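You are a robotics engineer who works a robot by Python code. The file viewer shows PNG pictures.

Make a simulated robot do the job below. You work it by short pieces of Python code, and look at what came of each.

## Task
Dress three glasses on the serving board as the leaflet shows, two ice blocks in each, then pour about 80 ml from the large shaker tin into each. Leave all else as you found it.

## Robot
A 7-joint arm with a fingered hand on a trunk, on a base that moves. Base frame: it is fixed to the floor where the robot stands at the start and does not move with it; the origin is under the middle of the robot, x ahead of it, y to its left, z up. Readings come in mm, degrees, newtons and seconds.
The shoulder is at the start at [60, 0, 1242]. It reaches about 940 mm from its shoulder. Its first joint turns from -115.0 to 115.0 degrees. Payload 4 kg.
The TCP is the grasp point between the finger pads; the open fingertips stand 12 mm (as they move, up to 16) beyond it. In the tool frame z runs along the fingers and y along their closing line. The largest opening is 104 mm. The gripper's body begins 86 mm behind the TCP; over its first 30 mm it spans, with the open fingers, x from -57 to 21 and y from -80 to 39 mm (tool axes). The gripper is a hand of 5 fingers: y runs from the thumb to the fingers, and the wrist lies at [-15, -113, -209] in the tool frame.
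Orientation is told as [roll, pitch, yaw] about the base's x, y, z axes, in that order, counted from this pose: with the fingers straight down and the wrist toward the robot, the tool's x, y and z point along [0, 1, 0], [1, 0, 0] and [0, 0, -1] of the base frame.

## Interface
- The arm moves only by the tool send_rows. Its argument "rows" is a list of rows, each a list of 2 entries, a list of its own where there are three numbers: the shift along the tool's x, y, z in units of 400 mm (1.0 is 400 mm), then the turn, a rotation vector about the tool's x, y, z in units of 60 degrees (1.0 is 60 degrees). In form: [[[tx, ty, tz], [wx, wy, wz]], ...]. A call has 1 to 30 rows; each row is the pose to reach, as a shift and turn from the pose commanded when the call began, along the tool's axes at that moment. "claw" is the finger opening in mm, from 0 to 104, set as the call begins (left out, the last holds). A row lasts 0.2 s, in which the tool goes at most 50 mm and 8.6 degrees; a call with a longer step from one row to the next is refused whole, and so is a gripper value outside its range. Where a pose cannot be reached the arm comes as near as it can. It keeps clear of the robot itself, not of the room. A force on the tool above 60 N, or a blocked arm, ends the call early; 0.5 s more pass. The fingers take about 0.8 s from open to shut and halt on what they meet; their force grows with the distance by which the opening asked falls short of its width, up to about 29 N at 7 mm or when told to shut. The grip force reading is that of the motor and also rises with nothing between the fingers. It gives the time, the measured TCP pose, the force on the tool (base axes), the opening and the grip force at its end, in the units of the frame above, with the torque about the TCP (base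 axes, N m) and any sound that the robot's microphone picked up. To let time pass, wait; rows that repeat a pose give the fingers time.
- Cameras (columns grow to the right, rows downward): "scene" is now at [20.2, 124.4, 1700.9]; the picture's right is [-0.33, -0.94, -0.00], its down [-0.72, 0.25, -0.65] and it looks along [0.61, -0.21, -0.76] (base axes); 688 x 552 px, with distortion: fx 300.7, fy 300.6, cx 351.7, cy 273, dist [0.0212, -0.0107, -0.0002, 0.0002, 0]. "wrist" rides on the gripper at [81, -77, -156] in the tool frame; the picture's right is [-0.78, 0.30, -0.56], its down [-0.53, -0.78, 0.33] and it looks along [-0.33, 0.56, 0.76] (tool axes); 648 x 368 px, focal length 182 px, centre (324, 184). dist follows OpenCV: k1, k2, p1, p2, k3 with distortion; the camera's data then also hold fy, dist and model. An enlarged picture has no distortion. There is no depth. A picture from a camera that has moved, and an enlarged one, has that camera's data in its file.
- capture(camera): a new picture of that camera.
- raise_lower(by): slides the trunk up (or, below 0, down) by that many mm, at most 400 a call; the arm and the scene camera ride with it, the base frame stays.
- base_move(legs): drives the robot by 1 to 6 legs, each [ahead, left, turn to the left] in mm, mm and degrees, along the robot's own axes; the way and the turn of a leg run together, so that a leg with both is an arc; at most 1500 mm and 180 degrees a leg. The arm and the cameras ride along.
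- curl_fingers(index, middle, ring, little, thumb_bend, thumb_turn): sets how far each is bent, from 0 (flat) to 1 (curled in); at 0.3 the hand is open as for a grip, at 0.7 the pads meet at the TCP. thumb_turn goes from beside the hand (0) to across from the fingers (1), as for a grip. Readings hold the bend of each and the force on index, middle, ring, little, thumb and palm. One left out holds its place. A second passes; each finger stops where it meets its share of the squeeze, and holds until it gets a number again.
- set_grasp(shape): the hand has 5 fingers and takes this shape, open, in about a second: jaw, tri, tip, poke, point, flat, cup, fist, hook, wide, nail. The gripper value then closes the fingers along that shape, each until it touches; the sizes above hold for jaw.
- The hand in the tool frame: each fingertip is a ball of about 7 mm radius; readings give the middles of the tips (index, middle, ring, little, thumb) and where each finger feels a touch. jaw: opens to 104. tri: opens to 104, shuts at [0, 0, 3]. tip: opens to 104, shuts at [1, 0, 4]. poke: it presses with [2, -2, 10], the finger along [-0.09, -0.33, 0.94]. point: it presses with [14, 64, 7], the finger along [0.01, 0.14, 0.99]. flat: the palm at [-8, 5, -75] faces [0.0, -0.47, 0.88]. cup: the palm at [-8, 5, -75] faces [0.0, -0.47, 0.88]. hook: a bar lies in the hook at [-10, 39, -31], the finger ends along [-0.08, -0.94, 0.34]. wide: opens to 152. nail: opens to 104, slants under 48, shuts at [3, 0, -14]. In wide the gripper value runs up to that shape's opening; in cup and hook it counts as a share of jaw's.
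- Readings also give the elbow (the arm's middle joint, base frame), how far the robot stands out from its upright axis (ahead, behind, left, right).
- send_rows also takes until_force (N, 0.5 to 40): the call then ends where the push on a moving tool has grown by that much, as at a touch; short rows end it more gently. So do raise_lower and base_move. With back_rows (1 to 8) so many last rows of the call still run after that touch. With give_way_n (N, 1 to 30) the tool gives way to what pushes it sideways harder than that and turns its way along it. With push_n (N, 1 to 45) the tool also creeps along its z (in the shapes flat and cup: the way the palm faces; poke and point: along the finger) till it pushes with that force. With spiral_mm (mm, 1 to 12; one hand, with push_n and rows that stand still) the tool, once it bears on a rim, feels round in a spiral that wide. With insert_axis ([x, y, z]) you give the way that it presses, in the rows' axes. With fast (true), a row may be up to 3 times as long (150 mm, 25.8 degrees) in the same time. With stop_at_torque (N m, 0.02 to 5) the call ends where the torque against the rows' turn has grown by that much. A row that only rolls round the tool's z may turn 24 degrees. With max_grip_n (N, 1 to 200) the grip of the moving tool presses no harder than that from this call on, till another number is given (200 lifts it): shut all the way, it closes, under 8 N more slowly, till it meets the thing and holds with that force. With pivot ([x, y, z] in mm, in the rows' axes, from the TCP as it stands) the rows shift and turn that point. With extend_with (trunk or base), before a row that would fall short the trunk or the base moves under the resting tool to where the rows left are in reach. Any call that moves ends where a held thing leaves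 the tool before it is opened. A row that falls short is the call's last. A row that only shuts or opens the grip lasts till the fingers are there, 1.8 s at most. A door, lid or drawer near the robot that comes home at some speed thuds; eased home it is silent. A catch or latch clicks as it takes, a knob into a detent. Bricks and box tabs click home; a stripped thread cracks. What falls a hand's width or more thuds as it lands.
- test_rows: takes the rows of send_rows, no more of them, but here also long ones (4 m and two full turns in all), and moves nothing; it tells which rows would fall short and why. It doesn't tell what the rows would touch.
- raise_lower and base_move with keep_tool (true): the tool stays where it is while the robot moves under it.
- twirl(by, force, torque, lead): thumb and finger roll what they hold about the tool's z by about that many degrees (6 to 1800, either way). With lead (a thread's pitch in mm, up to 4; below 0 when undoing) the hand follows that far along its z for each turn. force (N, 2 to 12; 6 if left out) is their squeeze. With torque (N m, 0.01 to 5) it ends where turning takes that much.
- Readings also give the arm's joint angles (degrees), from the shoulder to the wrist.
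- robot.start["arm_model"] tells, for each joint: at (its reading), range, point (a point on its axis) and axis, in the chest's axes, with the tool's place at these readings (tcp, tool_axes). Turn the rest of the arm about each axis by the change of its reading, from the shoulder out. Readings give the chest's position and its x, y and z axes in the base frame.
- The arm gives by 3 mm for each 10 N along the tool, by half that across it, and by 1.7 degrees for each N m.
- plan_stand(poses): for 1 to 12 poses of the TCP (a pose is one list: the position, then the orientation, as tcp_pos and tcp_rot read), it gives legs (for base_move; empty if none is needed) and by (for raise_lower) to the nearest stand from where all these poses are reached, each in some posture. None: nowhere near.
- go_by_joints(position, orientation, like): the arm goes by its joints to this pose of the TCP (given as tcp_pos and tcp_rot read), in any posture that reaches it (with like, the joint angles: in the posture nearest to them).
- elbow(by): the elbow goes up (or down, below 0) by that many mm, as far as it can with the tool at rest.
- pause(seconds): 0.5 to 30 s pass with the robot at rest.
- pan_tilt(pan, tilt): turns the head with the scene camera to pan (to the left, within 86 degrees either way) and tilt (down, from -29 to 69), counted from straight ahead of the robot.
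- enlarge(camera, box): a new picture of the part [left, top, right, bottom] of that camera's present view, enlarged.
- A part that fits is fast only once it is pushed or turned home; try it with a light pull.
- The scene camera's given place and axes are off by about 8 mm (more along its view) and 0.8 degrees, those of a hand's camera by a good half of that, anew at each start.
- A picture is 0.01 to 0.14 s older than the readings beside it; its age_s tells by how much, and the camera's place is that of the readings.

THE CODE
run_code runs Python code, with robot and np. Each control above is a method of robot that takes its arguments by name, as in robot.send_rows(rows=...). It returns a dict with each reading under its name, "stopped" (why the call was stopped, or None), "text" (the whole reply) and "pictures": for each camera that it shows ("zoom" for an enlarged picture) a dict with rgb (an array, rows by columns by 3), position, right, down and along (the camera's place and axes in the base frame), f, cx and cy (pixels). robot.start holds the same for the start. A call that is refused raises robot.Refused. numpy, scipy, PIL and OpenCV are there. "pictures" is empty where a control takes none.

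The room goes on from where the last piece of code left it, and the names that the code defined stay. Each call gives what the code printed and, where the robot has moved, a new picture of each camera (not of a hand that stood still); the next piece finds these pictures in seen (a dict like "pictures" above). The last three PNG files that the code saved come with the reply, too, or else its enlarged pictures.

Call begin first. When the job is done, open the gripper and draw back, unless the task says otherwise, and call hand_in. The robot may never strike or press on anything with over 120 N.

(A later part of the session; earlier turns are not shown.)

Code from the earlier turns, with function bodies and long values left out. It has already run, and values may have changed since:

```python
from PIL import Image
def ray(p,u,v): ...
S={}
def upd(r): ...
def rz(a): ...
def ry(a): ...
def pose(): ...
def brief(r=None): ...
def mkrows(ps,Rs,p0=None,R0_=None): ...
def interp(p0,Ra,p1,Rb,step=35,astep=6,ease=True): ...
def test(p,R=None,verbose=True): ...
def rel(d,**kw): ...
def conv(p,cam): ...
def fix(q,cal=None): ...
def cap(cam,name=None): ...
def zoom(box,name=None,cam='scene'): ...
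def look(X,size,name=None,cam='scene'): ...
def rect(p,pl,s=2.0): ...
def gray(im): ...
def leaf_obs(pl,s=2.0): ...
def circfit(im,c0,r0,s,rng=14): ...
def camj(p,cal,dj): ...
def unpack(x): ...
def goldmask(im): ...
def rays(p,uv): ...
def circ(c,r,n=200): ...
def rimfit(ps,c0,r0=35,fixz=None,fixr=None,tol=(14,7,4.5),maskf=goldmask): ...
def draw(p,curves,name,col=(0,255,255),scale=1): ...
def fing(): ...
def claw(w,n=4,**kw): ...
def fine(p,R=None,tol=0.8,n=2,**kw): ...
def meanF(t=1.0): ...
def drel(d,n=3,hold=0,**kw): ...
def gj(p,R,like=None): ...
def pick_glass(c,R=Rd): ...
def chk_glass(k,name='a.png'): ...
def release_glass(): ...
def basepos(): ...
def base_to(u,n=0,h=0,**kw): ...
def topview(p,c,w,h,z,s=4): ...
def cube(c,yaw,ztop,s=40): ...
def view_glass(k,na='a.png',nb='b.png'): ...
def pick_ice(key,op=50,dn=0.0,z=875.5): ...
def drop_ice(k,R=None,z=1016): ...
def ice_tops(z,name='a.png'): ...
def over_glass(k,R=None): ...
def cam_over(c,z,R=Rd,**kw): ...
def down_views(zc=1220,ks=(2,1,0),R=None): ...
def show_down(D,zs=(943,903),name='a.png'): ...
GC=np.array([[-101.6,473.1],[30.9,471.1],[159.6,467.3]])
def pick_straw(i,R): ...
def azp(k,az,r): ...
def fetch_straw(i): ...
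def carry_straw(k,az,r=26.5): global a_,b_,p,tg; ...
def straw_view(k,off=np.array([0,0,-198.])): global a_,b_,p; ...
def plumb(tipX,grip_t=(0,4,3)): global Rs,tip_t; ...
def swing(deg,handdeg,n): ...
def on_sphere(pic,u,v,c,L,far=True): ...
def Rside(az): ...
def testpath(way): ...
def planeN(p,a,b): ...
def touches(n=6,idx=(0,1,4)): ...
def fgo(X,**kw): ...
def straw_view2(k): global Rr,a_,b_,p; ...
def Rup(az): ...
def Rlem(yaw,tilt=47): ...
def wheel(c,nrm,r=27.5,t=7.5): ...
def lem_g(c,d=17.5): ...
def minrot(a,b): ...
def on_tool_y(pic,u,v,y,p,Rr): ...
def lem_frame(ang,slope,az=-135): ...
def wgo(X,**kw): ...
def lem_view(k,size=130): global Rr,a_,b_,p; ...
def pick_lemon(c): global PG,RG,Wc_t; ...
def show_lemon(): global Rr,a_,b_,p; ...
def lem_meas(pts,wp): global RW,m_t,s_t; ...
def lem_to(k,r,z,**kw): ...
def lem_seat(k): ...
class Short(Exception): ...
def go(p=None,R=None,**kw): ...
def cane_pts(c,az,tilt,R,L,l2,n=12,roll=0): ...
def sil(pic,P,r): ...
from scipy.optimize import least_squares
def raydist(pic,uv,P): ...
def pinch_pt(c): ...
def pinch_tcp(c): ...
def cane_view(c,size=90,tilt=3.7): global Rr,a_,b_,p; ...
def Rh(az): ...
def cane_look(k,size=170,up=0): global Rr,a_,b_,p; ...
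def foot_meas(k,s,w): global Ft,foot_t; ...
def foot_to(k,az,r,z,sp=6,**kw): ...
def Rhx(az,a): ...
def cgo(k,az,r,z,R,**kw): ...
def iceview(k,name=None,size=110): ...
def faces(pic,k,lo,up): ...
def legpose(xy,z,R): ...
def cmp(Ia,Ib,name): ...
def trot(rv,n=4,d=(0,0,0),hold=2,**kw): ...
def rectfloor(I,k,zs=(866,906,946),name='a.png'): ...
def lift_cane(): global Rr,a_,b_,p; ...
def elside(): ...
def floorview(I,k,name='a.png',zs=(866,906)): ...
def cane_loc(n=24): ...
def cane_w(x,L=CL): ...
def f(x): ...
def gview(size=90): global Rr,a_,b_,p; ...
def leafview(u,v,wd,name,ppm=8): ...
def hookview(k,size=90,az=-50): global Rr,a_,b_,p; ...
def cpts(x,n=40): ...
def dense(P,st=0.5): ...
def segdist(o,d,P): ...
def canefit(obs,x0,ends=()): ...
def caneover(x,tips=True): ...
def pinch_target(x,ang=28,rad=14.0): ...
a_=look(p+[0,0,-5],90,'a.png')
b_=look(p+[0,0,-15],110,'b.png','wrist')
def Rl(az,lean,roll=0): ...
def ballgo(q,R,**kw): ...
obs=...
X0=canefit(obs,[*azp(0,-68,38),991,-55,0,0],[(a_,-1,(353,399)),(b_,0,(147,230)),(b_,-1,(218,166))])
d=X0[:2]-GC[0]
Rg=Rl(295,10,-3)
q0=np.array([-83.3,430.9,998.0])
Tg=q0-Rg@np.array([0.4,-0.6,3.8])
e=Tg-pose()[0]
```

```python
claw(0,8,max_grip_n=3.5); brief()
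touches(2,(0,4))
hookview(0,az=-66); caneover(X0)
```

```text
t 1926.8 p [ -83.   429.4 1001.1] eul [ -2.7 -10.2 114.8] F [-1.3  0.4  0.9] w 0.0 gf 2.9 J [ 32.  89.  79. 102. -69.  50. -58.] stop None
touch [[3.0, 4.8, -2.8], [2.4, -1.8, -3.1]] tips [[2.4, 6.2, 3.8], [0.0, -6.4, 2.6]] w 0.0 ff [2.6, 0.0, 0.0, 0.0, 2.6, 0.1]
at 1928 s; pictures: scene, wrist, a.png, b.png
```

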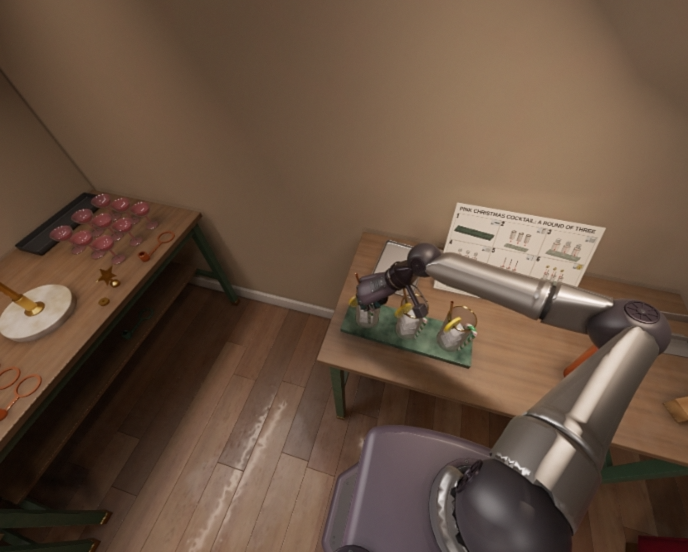

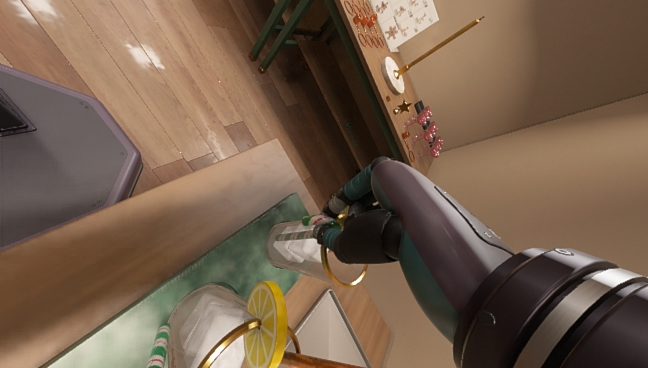

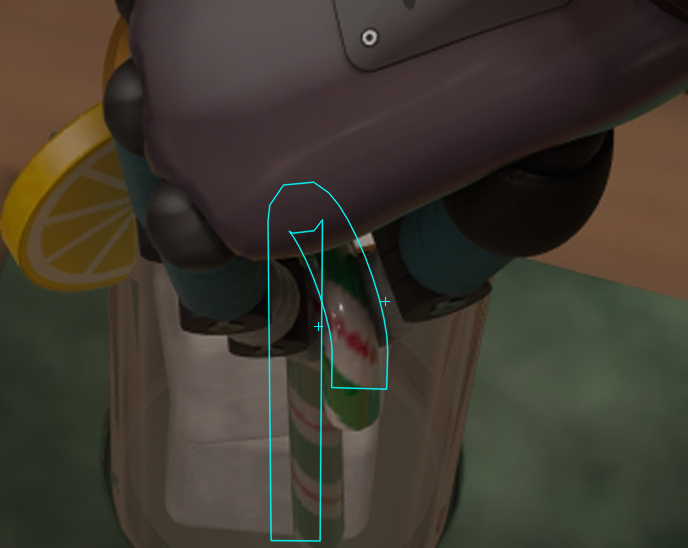

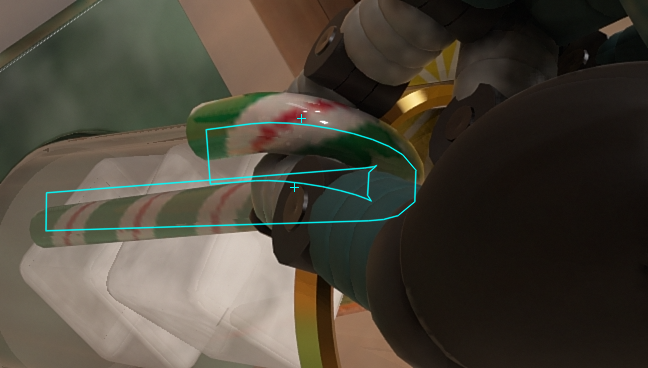

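```python
drel([0,0.5,13],n=4,until_force=2.5)
go(np.r_[azp(0,-70,39),1035],Rhx(292,-4),step=4,astep=2,hold=1,until_force=2.5)
touches(1,(0,4))
hookview(0,150,-66)
```

```text
t 1929.0 p [ -84.   430.6 1013.8] eul [ -2.7 -10.3 114.8] F [ 0.8 -0.1 -0.4] w 0.0 gf 3.9 J [ 32.  88.  80. 102. -68.  50. -57.] stop None
t 1931.1 p [ -89.8  437.4 1036.3] eul [ -4.4   0.3 112.3] F [-0.1 -0.3 -0.4] w 0.0 gf 3.5 J [ 27.  85.  82.  94. -59.  60. -54.] stop None
touch [[nan, nan, nan], [nan, nan, nan]] tips [[1.9, 5.4, 3.5], [0.1, -5.7, 1.2]] w 0.0 ff [0.2, 0.1, 0.1, 0.0, 0.1, 0.0]
at 1932 s; pictures: scene, wrist, a.png, b.png
```

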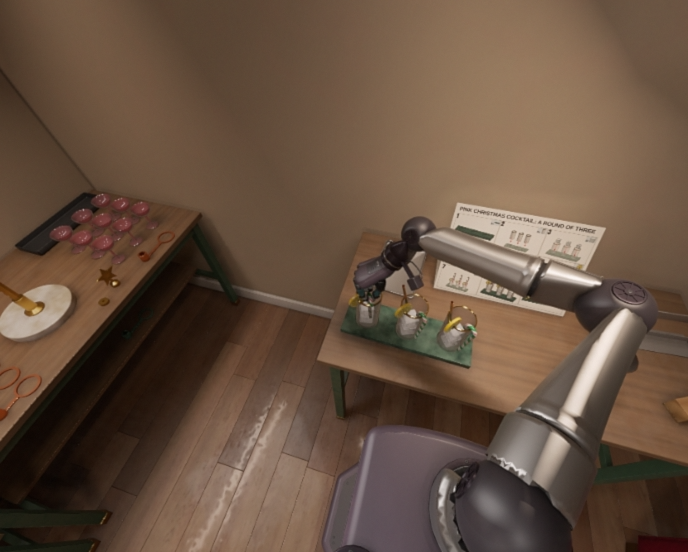

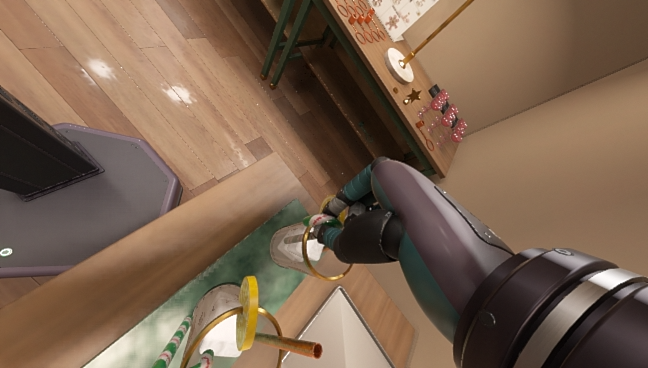

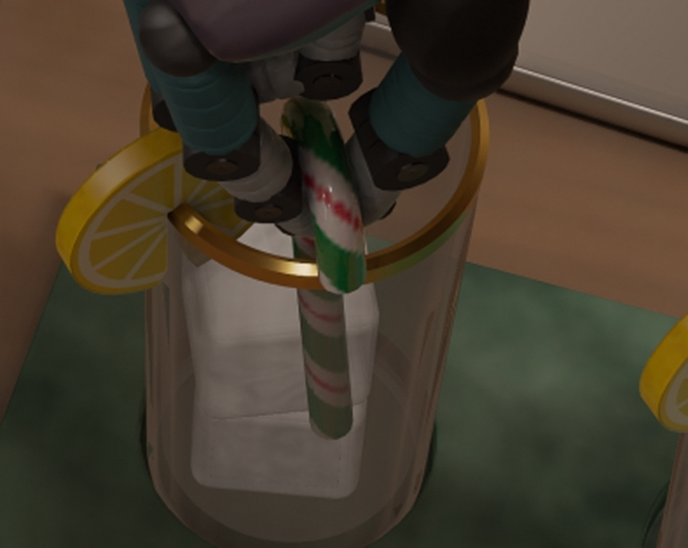

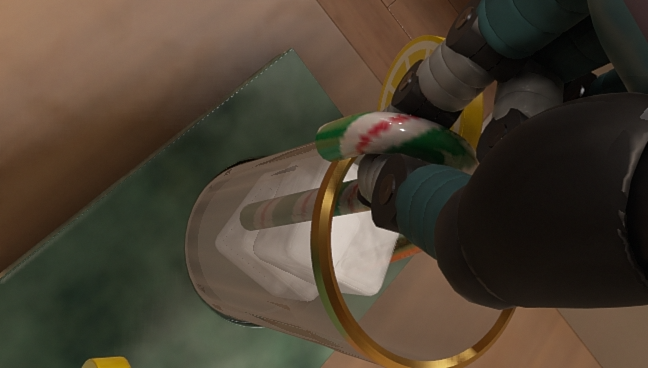

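```python
drel(np.r_[azp(0,-60,35),1090]-pose()[0],n=8,until_force=2.0)
drel(np.r_[azp(0,-55,25),1130]-pose()[0],n=8)
drel([0,0,35],n=6,hold=1)
pT=np.r_[azp(0,-46,62),1165]
go(pT,Rhx(280,-4),step=6,astep=3)
go(pT,Rhx(207,-4),astep=4)
go(pT,Rhx(134,-4),astep=4,hold=2)
touches(3,(0,4))
x=rimfit([look([*GC[0],1001],130,None),look([*GC[0],1001],130,None,'wrist')],[*GC[0],1000],37,fixz=1000)
cane_look(0,230,55)
```

```text
t 1934.3 p [ -82.8  441.1 1089.7] eul [ -4.4   0.3 112.2] F [-0.3 -0.1 -0.9] w 0.0 gf 3.5 J [ 28.  80.  87.  93. -54.  66. -54.] stop None
t 1936.7 p [ -86.1  454.8 1130.2] eul [ -4.4   0.3 112.2] F [ 0.1  0.1 -0.4] w 0.0 gf 3.6 J [ 26.  77.  90.  89. -51.  70. -54.] stop None
t 1938.2 p [ -86.7  454.1 1164.9] eul [ -4.4   0.3 112.2] F [ 0.7 -0.2  0.2] w 0.0 gf 3.1 J [ 26.  74.  93.  87. -49.  73. -53.] stop None
t 1940.4 p [ -56.6  430.2 1164.8] eul [ -4.    0.2 100. ] F [-0.7 -0.6 -0.5] w 0.0 gf 3.5 J [ 36.  71.  93.  99. -50.  64. -41.] stop None
t 1945.2 p [ -58.3  428.9 1164.4] eul [-3.8 -0.2 27. ] F [-1.  -0.6 -0.6] w 0.0 gf 3.5 J [ 30.  28.  68. 117. -65.  30.  54.] stop None
t 1949.8 p [ -58.3  428.7 1167.1] eul [ -4.1   0.1 -45.9] F [ 0.2 -0.7 -1. ] w 0.0 gf 4.2 J [ -3.  30.  48. 104. -59.  72. 123.] stop None
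touch [[1.2, 10.0, -16.4], [nan, nan, nan]] tips [[1.9, 5.4, 3.5], [0.1, -5.7, 1.2]] w 0.0 ff [0.3, 0.0, 0.0, 0.1, 0.0, 0.0]
rim [-100.3  473.4 1000.    37.4] n [603, 609] rms 1.72
at 1951 s; pictures: scene, wrist, a.png, b.png
```

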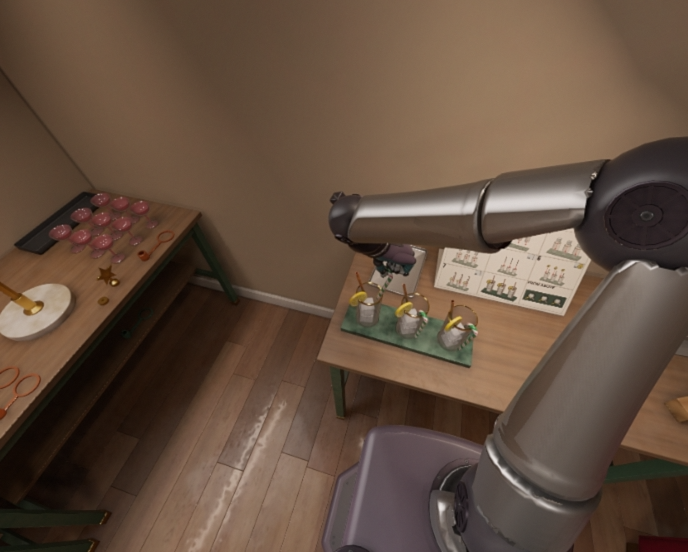

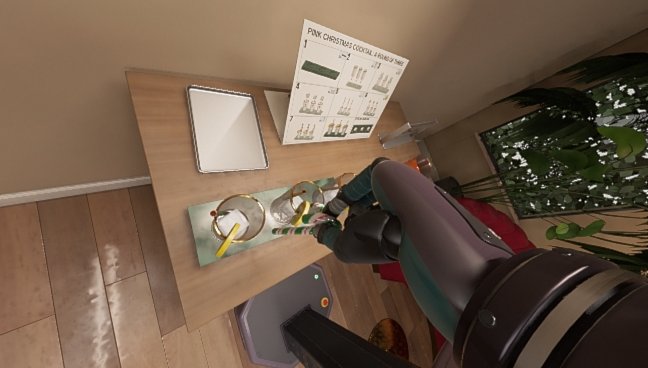

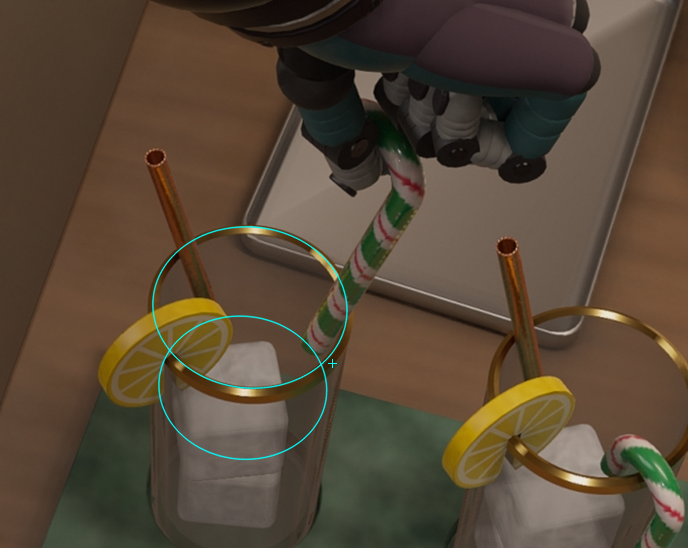

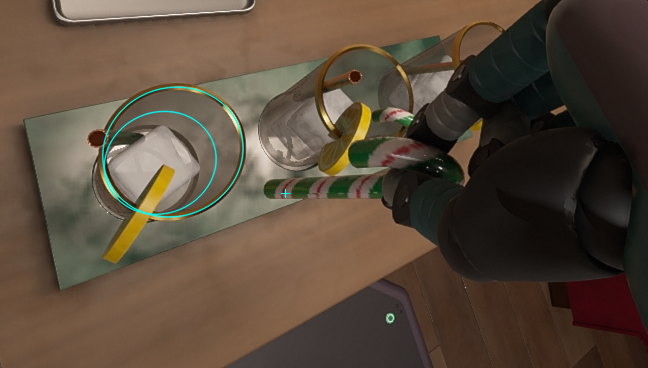

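```python
GC[0]=np.array([-100.5,473.4])
foot_meas(0,(318,343),(270,189))
Rp=Rhx(134,-4)
go(np.r_[azp(0,-46,72),1160],Rp,step=4)
go(np.r_[azp(0,-46,72),1085],Rp,step=10,hold=0)
go(np.r_[azp(0,-46,62),1042],Rp,step=6,hold=2,until_force=2.0)
cane_look(0,230,55)
```

```text
foot [ -69.4  435.8 1043.3] res [0.8 0.8] tool [ 12.4   6.  123.7] r 48.8 az -50.0
t 1953.6 p [ -49.4  420.8 1158.9] eul [ -4.1   0.1 -45.9] F [ 0.   0.1 -0.8] w 0.0 gf 3.3 J [ -3.  30.  48. 107. -60.  71. 124.] stop None
t 1956.0 p [ -50.4  422.6 1084.8] eul [ -4.2  -0.1 -46.3] F [ 1.   0.2 -0.4] w 0.0 gf 3.8 J [ -8.  39.  42. 109. -68.  66. 134.] stop None
t 1958.7 p [ -57.2  427.6 1041.2] eul [ -3.7  -0.1 -45.7] F [0.2 0.7 0.7] w 0.0 gf 3.3 J [-11.  46.  39. 107. -74.  65. 140.] stop None
at 1959 s; pictures: scene, wrist, a.png, b.png
```

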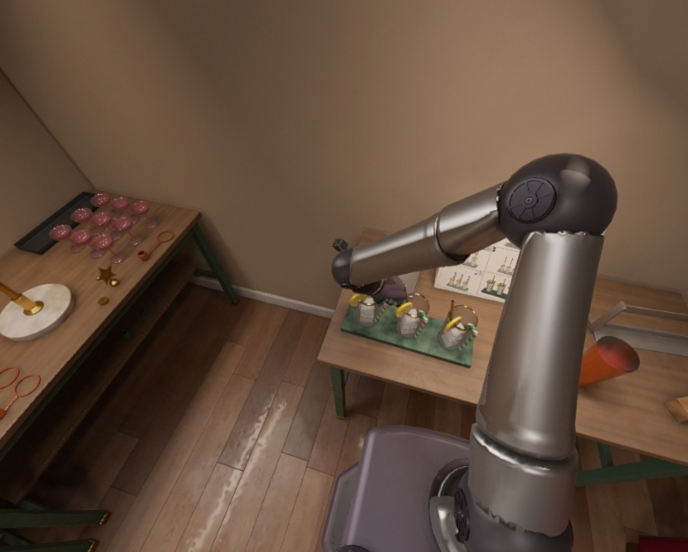

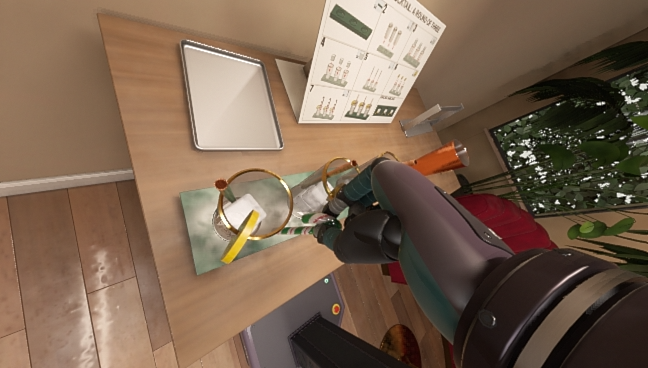

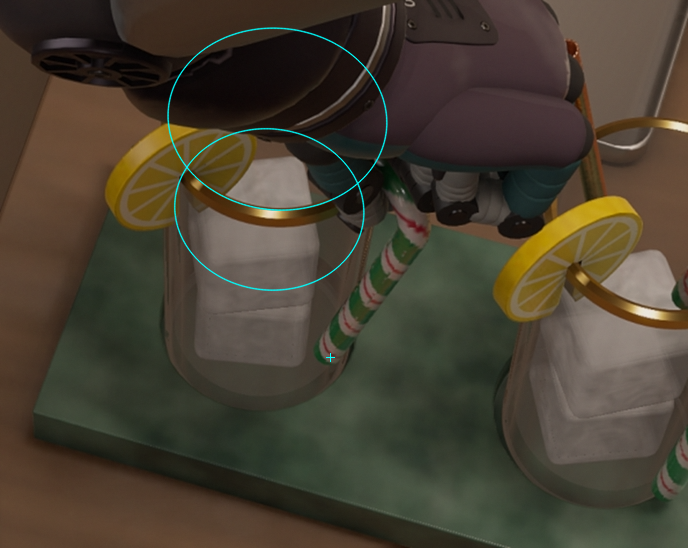

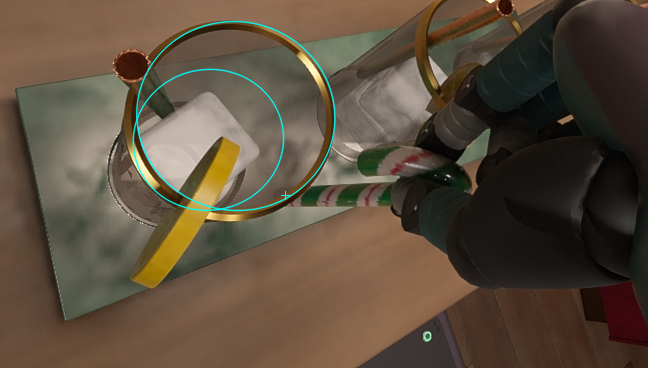

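```python
fine(np.r_[azp(0,-46,37),1034],Rp,step=3)
drel(np.r_[azp(0,-46,36),1014.5]-pose()[0],n=6,hold=1,until_force=1.5)
print(S['finger forces'])
cane_look(0,200,60)
```

```text
t 1961.3 p [ -75.2  446.7 1033.7] eul [ -4.    0.  -45.8] F [-0.  -0.7 -0.2] w 0.0 gf 3.8 J [-12.  49.  38. 102. -73.  65. 138.] stop None
t 1963.0 p [ -74.1  448.2 1015.3] eul [ -4.2   0.  -46.4] F [-0.1  0.1 -0.7] w 0.0 gf 3.3 J [-14.  51.  37. 101. -74.  64. 139.] stop None
[0.3, 0.0, 0.0, 0.0, 0.0, 0.0]
at 1963 s; pictures: scene, wrist, a.png, b.png
```

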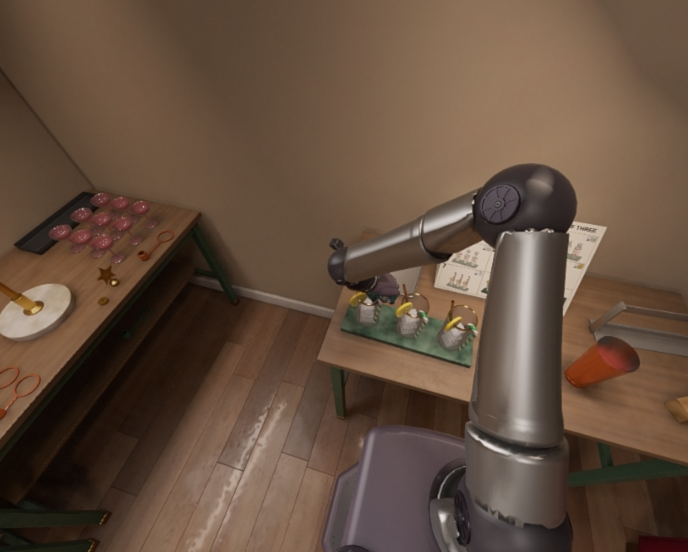

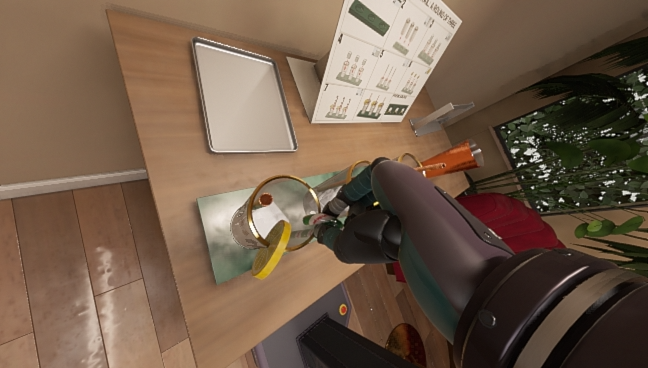

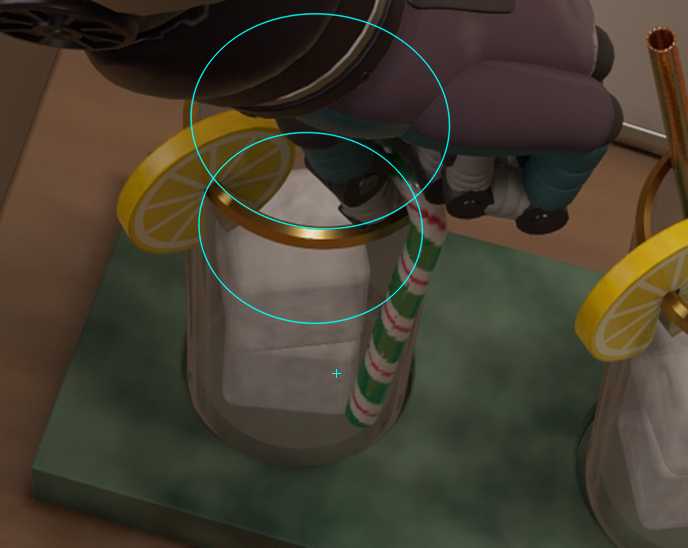

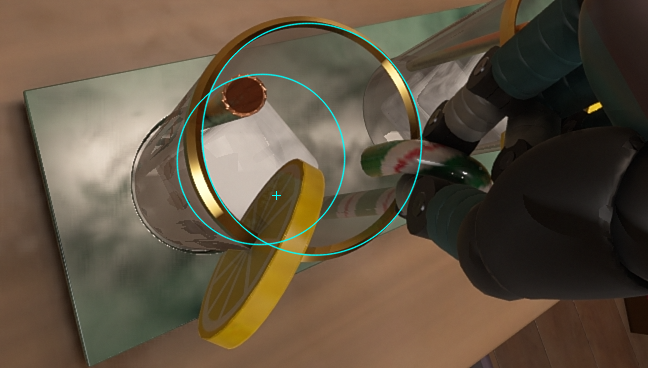

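```python
drel([-1.3,0.8,-0.8],n=2,hold=1,until_force=1.5)
claw(7,6); brief()
claw(11,5); brief()
claw(17,4); brief()
cane_look(0,200,60); Image.open('a.png').save('c.png')
drel([0,0,30],n=6,until_force=2.0)
drel([0,-10,115],n=6,hold=1)
go(np.r_[azp(0,-45,62),1175],Rh(215),astep=7)
look([30,470,950],480,'a.png'); look([*GC[0],960],200,'b.png','wrist');
```

```text
t 1963.7 p [ -75.7  447.8 1015.5] eul [ -4.2   0.  -46.4] F [0.7 0.9 0.2] w 0.0 gf 3.3 J [-14.  51.  37. 101. -75.  64. 139.] stop None
t 1965.5 p [ -75.7  447.8 1015.5] eul [ -4.2   0.  -46.4] F [-0.4  1.1 -0.8] w 7.1 gf 0.0 J [-14.  51.  37. 101. -75.  64. 139.] stop None
t 1966.9 p [ -75.7  447.8 1015.5] eul [ -4.2   0.  -46.4] F [-0.3 -0.4 -0.4] w 10.6 gf 0.0 J [-14.  51.  37. 101. -75.  64. 139.] stop None
t 1968.1 p [ -75.7  447.8 1015.6] eul [ -4.2   0.  -46.4] F [ 0.4 -0.9 -0.6] w 19.4 gf 0.0 J [-14.  51.  37. 101. -75.  64. 139.] stop None
t 1969.9 p [ -76.4  448.3 1046. ] eul [ -4.2   0.  -46.2] F [ 0.  -0.8 -0.3] w 19.4 gf 0.1 J [-12.  48.  39. 101. -72.  66. 136.] stop None
t 1971.7 p [ -75.3  439.8 1159.5] eul [ -4.2   0.  -46.4] F [-0.5 -0.8 -0.2] w 19.4 gf 0.1 J [ -7.  34.  47. 100. -60.  74. 124.] stop None
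t 1975.1 p [ -57.5  428.2 1175.1] eul [ 0.1 -0.1 35.2] F [-0.2  0.9 -0.6] w 19.4 gf 0.1 J [ 37.  29.  74. 119. -64.  25.  44.] stop None
at 1975 s; pictures: scene, wrist, c.png, a.png, b.png
```

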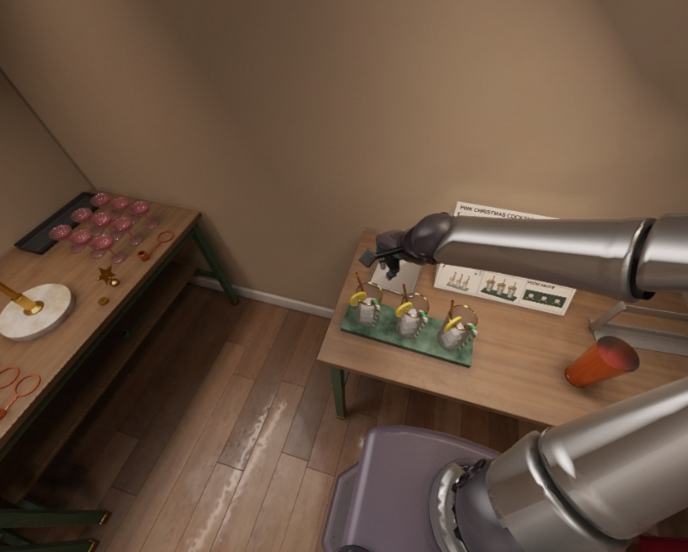

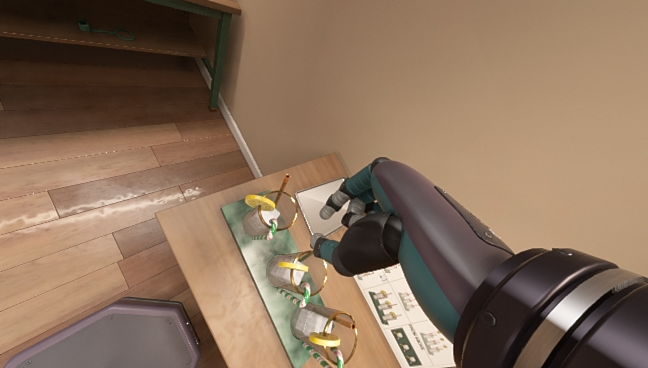

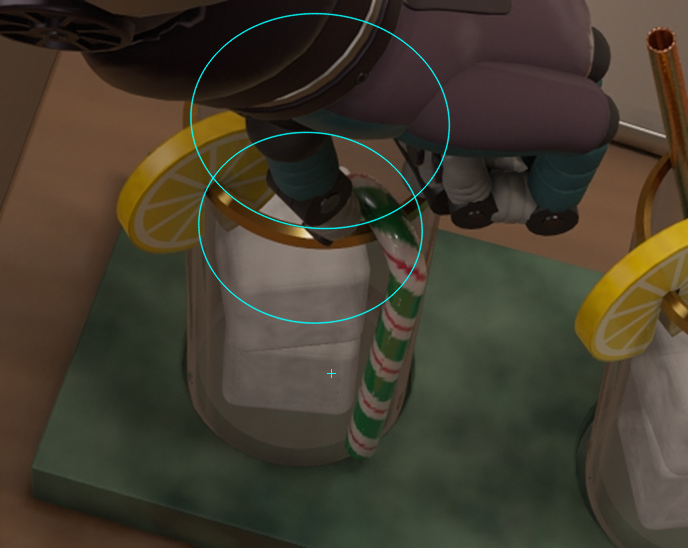

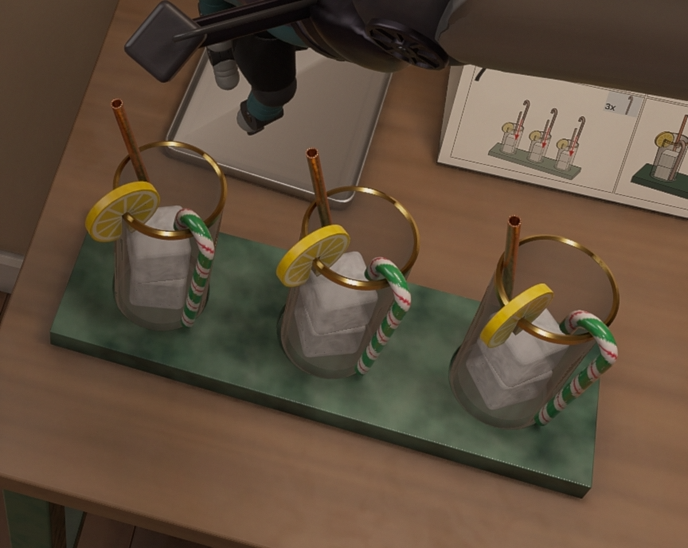

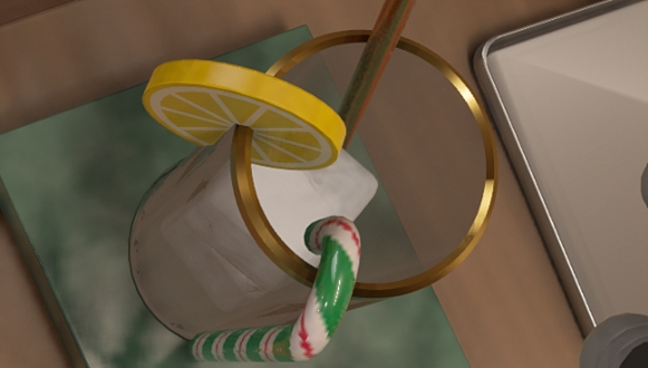

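```python
go([130,430,1200],Rh(215))
base_to(520,-30,0)
elside()
cam_over([505,450],1290,Rh(215))
brief()
TW1=look([530,470,980],190,'a.png','wrist'); TS1=look([530,470,935],260,'b.png')
```

```text
t 1977.9 p [ 129.3  429.3 1200.3] eul [ 0.1 -0.1 35.2] F [-0.2  0.2  0.8] w 19.4 gf 0.0 J [ 81.  49.  98. 122. -54.  38.   6.] stop None
base (array([517.3, -27.4]), np.float64(1.0084139982333369)) None
t 1980.6 p [ 481.2  422.6 1199.4] eul [ 0.1  0.  35.7] F [ 0.2 -1.  -0.2] w 19.4 gf 0.1 J [ 81.  49.  98. 122. -54.  38.   6.] stop None
elbow [ 775.1   76.  1502.1] right of plane 250
t 1982.5 p [ 533.9  554.3 1132.3] eul [-0.2  0.3 35.2] F [0.1 0.2 0. ] w 19.4 gf 0.1 J [ 62.  63.  78.  99. -60.  39.  -6.] stop None
at 1982 s; pictures: scene, wrist, a.png, b.png
```

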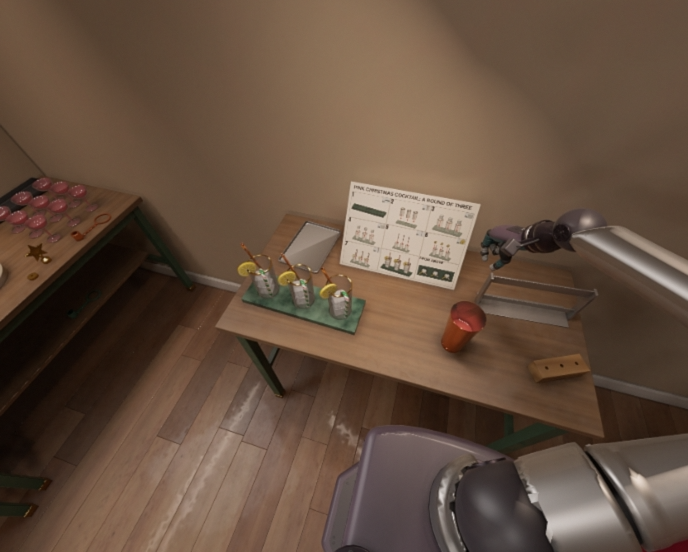

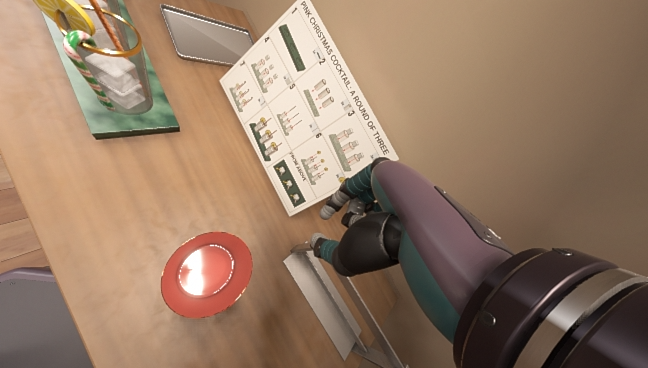

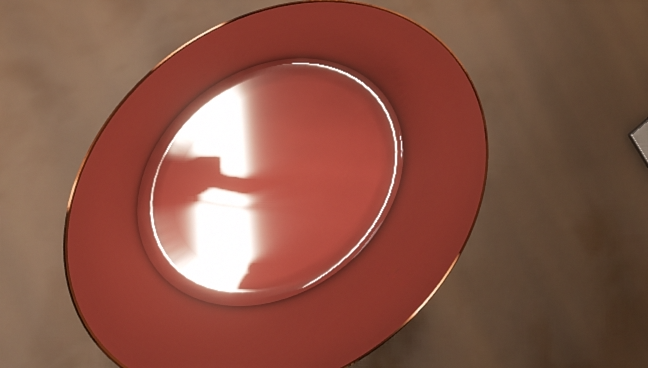

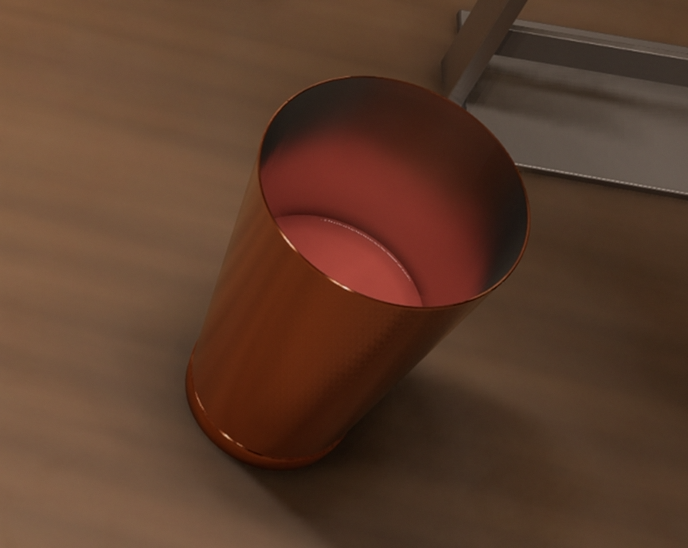

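```python
def circfit(obs,x0,fix={}):
    rays=[ray(pic,*uv) for pic,L in obs for uv in L]
    def f(x):
        r=[np.linalg.norm((o+d*(x[2]-o[2])/d[2])[:2]-x[:2])-x[3] for o,d in rays]
        return np.array(r+[(x[i]-v)*30 for i,v in fix.items()])
    s=least_squares(f,np.array(x0,float)); print('circle',s.x.round(2).tolist(),'rms',np.sqrt(np.mean(s.fun**2)).round(2)); return s.x
rimW=[(200,36),(110,118),(68,210),(64,260),(80,325),(420,312),(465,245),(488,160),(470,75),(420,22)]
rimS=[(360,76),(290,98),(259,160),(275,222),(330,280),(420,309),(490,290),(530,225),(510,155),(440,95)]
liqW=[(300,59),(370,82),(402,140),(395,200),(350,265),(290,298),(240,305),(165,278),(138,215),(155,140),(220,80)]
liqS=[(280,216),(310,214),(355,228),(395,256),(420,292)]
botS=[(186,385),(195,418),(230,453),(280,468),(325,457)]
xr=circfit([(TW1,rimW),(TS1,rimS)],[530,470,1015,45])
xl=circfit([(TW1,liqW),(TS1,liqS)],[530,470,940,39])
xb=circfit([(TS1,botS)],[530,470,843,31],{2:843})
circfit([(TS1,rimS)],xr,{2:xr[2]}); circfit([(TW1,rimW)],xr,{2:xr[2]})
draw(TW1,[circ(xr[:3],xr[3]),circ(xl[:3],xl[3])],'a.png',scale=1.5); draw(TS1,[circ(xr[:3],xr[3]),circ(xl[:3],xl[3]),circ(xb[:3],xb[3])],'b.png',scale=1.5);
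```

```text
circle [524.83, 464.22, 1009.39, 46.71] rms 0.32
circle [524.69, 464.04, 921.65, 38.29] rms 0.46
circle [524.34, 463.15, 843.0, 32.82] rms 0.27
circle [524.97, 464.12, 1009.39, 46.56] rms 0.21
circle [524.6, 464.37, 1009.39, 46.85] rms 0.26
at 1982 s; pictures: a.png, b.png
```

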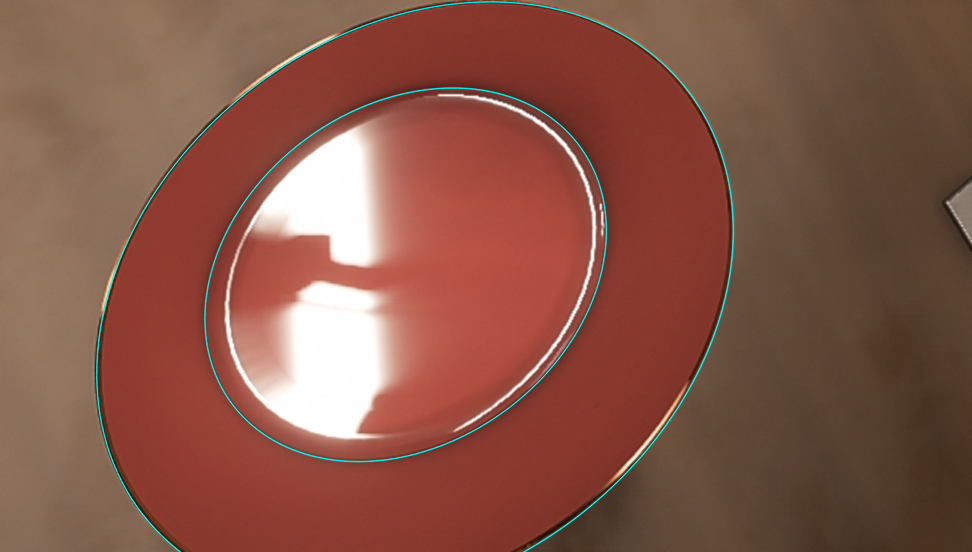

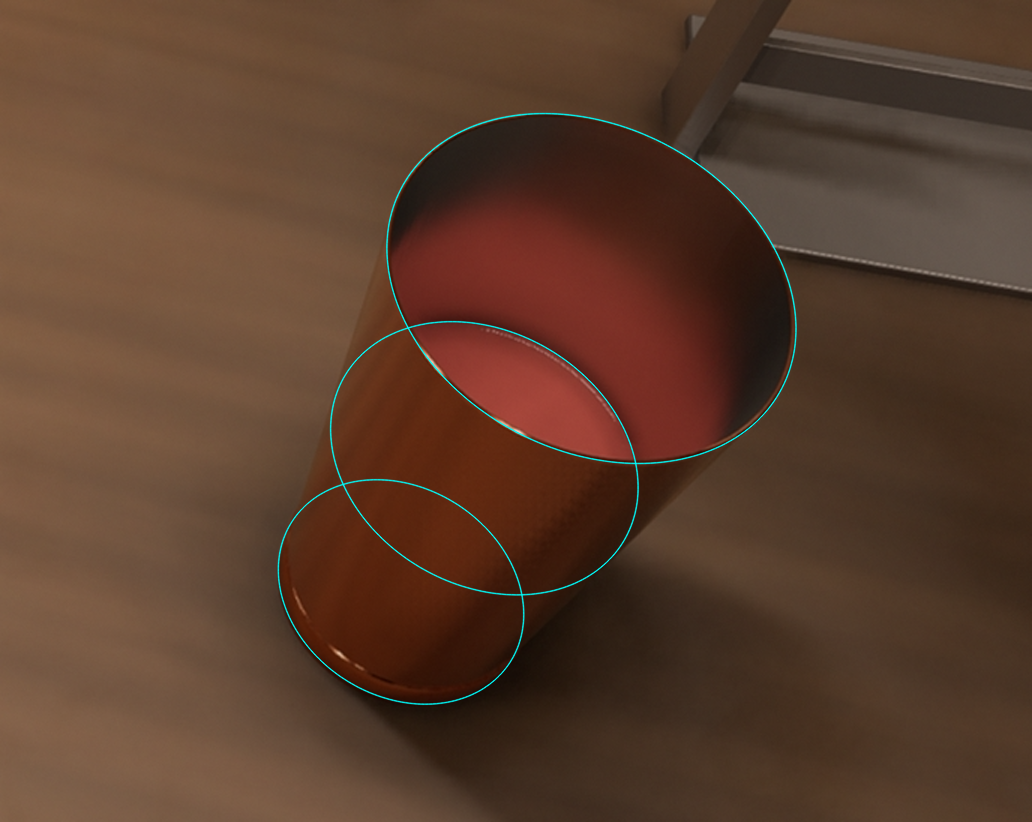

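```python
TC=np.array([524.7,464.1]); TH=169.2; TR=46.6; SL=0.0855; TB=3.0; ZT=840.3
def rin(h): return 45.8-SL*(TH-h)
def Vup(h): 
    hh=np.linspace(TB,h,400); return np.trapezoid(np.pi*rin(hh)**2,hh)/1000
def Vtilt(th):
    hh=np.linspace(TB,TH,1500); r=rin(hh); t=np.radians(th)
    # liquid where  h cos - y sin <= TH cos - rin(TH) sin
    y0=np.clip(((hh-TH)*np.cos(t)+rin(TH)*np.sin(t))/np.sin(t)/r,-1,1)
    return np.trapezoid(r*r*(np.arccos(y0)-y0*np.sqrt(1-y0**2)),hh)/1000
V0=Vup(921.65-ZT); print('V0',V0,'cap',Vup(TH))
print([(t,round(float(Vtilt(t)))) for t in range(50,87,2)])
from scipy.optimize import brentq
def thV(V): return brentq(lambda t:Vtilt(t)-V,20,85)
print([round(thV(V0-80*i),1) for i in range(4)])
for i in range(6):
    r=upd(robot.pause(seconds=3)); print(r.get('mean force'),r['ft_force'],r['wrist_torque'])
print(r['text'])
```

```text
V0 301.40275187344486 cap 790.5750146261753
[(50, 480), (52, 460), (54, 439), (56, 417), (58, 392), (60, 366), (62, 337), (64, 306), (66, 271), (68, 234), (70, 198), (72, 163), (74, 129), (76, 97), (78, 68), (80, 42), (82, 20), (84, 4), (86, 0)]
[64.2, 68.7, 73.2, 78.5]
[0.04, 0.0, -0.1] [0.6, 0.0, -0.6] [0.01, 0.01, -0.02]
[-0.12, 0.1, 0.06] [0.5, 0.5, -0.2] [0.01, 0.02, -0.02]
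[-0.01, -0.03, -0.03] [0.3, -0.1, -0.7] [0.01, -0.03, 0.0]
[-0.06, 0.08, -0.02] [-0.3, -0.1, 0.5] [0.04, -0.01, -0.01]
[0.0, -0.09, 0.2] [-0.5, -0.5, -0.4] [0.03, 0.01, 0.01]
[0.03, 0.04, -0.09] [0.3, -0.5, 0.9] [0.0, 0.0, 0.0]
t: 2000.5
tcp_pos: [767.2, 62.1, 1132.6]
tcp_rot: [0.2, 0.1, 83.8]
ft_force: [0.3, -0.5, 0.9]
mean force: [0.03, 0.04, -0.09]
wrist_torque: [0.0, 0.0, 0.0]
gripper_width: 19.4
finger_force: 0.1
shape: tip
bend: [0.63, 0.93, 0.95, 0.96, 0.63, 1.0]
finger forces: [0.0, 0.0, 0.0, 0.0, 0.1, 0.0]
fingertips: [[1.3, 14.8, 3.8], [-8.0, -2.8, -46.9], [-23.8, -6.1, -55.2], [-35.9, -7.7, -62.5], [0.3, -16.2, 1.5]]
joint angles: [62.3, 62.9, 78.2, 98.8, -60.4, 38.6, -6.0]
elbow: [712.5, -386.8, 1430.4]
trunk travel left (down, up): [-851.0, 139.0]
robot x, y, heading: [366.1, -363.0, 49.5]
stands out: [638.0, 276.0, 276.0, 360.0]
chest position: [367.9, -363.1, 1272.4]
chest axes: [[0.6486, 0.7611, -0.0014], [-0.7611, 0.6486, 0.0003], [0.0012, 0.0009, 1.0]]
head pan, tilt: [15.1, 52.1]
at 2000 s; pictures: scene, wrist
```

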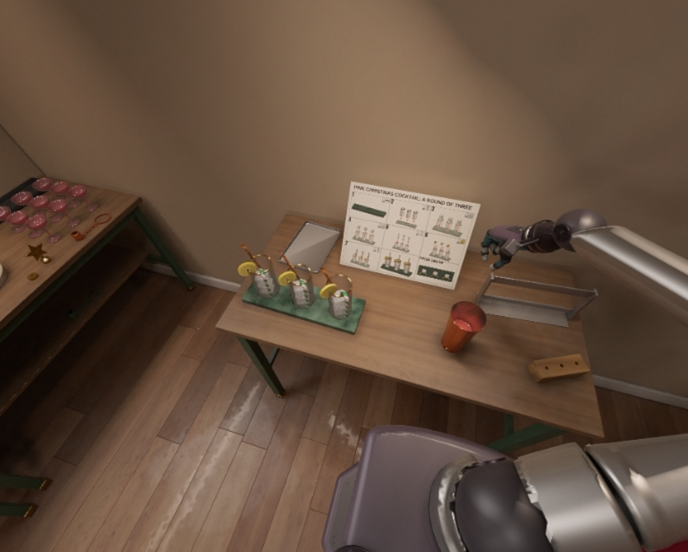

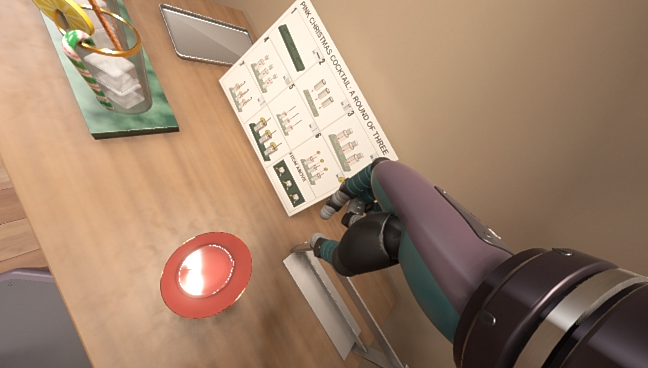

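```python
def Rpour(azh,th): return Rside(azh)@rz(th)
print(Rside(180).round(2),Rpour(180,70).round(2))
pa=np.array([600,330,1120.])
Rs=Rside(130); pg=np.r_[TC,925]+Rs[:,2]*25
testpath([([540,430,1160],Rh(215)),(pa,Rs),(pg-Rs[:,2]*110,Rs),(pg,Rs),(pg+[0,0,60],Rs),([480,370,1000],Rside(180)),([400,370,1040],Rpour(180,40)),([140,375,1045],Rpour(180,64)),([140,375,1050],Rpour(180,82))])
print(robot.start['arm_model'])
```

```text
[[-0.  0. -1.]
 [ 0.  1.  0.]
 [ 1.  0. -0.]] [[-0.   0.  -1. ]
 [ 0.9  0.3  0. ]
 [ 0.3 -0.9 -0. ]]
21 would fall short: row 8, 9, 10, 11, 12, 13, 14 (row 8: the arm would meet the robot's body; short by 13.0 mm and 13.0 degrees; another posture of the arm reaches the last pose; with extend_with the robot looks for a place from which the rows are in reach)
fingertips at the last pose, as now bent (base frame): [[353.0, 196.0, 1035.0], [382.0, 153.0, 1052.0], [378.0, 136.0, 1053.0], [375.0, 123.0, 1053.0], [350.0, 191.0, 1066.0]]
{'at': [87.22, 18.07, 30.47, 115.47, 40.43, 35.69, -90.25], 'range': [[-112.0, 112.0], [-18.0, 155.0], [-147.0, 147.0], [2.0, 152.0], [-164.0, 164.0], [-115.0, 115.0], [-172.0, 172.0]], 'point': [[59.5, 0.4, -99.9], [59.4, 0.5, 0.1], [60.9, -32.0, 100.0], [64.5, -107.8, 332.9], [119.1, -173.2, 260.2], [235.0, -312.1, 105.6], [277.1, -312.2, 49.7]], 'axis': [[0.0005, -0.0004, -1.0], [0.9988, 0.0485, 0.0005], [0.0146, -0.3094, 0.9508], [0.8374, 0.5234, 0.1575], [0.487, -0.5837, -0.6496], [0.7983, -0.0041, 0.6022], [0.6022, -0.0003, -0.7983]], 'slides': [False, False, False, False, False, False, False], 'tcp': [348.6, -297.2, -103.6], 'tool_axes': [[0.0, 1.0, -0.0004], [1.0, 0.0, 0.0005], [0.0005, -0.0004, -1.0]]}
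at 2000 s; pictures: scene, wrist
```

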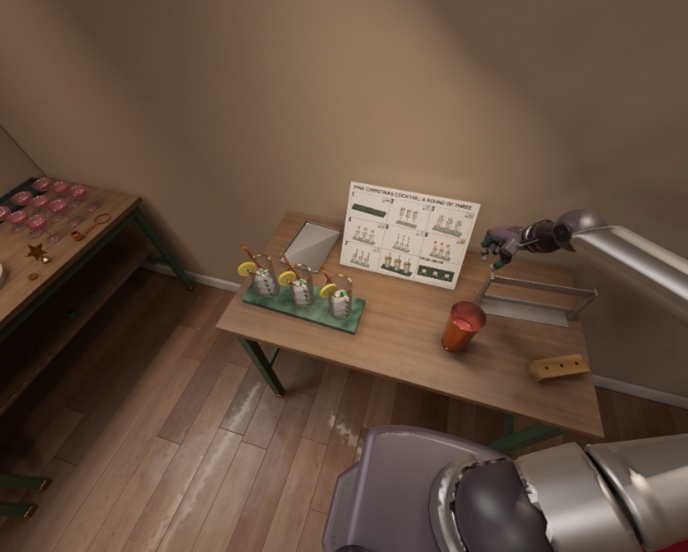

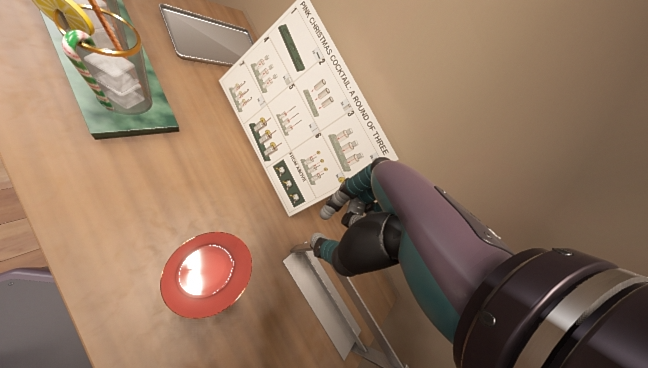

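```python
go([540,450,1170],Rh(215))
base_to(500,-115,0)
for az in (150,165,180):
    Rs=Rside(az); pg=np.r_[TC,930]+Rs[:,2]*25; pre=pg-Rs[:,2]*110
    print(az)
    testpath([(pre+[0,0,220],Rs),(pre,Rs),(pg,Rs),(pg+[0,0,60],Rs),([480,370,1000],Rside(180)),([400,370,1040],Rpour(180,40)),([140,375,1045],Rpour(180,64)),([140,375,1050],Rpour(180,82))])
```

```text
t 2002.1 p [ 538.4  449.1 1172. ] eul [ 0.1  0.  34.7] F [-0.3  0.1  0.4] w 19.4 gf 0.1 J [ 81.  55.  90. 117. -56.  38.  -3.] stop None
base (array([ 499.6, -113.6]), np.float64(1.1059809281560433)) None
t 2003.7 p [ 522.3  364.6 1171.8] eul [ 0.1 -0.2 34.6] F [-0.1  0.1  0.2] w 19.4 gf 0.1 J [ 81.  54.  90. 117. -56.  37.  -3.] stop None
150
18 every row is in reach
fingertips at the last pose, as now bent (base frame): [[351.0, 193.0, 1034.0], [381.0, 150.0, 1051.0], [377.0, 134.0, 1052.0], [375.0, 120.0, 1052.0], [349.0, 188.0, 1065.0]]
165
17 every row is in reach
fingertips at the last pose, as now bent (base frame): [[351.0, 193.0, 1034.0], [381.0, 150.0, 1051.0], [377.0, 134.0, 1052.0], [375.0, 120.0, 1052.0], [349.0, 188.0, 1065.0]]
180
16 every row is in reach
fingertips at the last pose, as now bent (base frame): [[351.0, 193.0, 1034.0], [381.0, 150.0, 1051.0], [377.0, 134.0, 1052.0], [375.0, 120.0, 1052.0], [349.0, 188.0, 1065.0]]
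at 2004 s; pictures: scene, wrist
```

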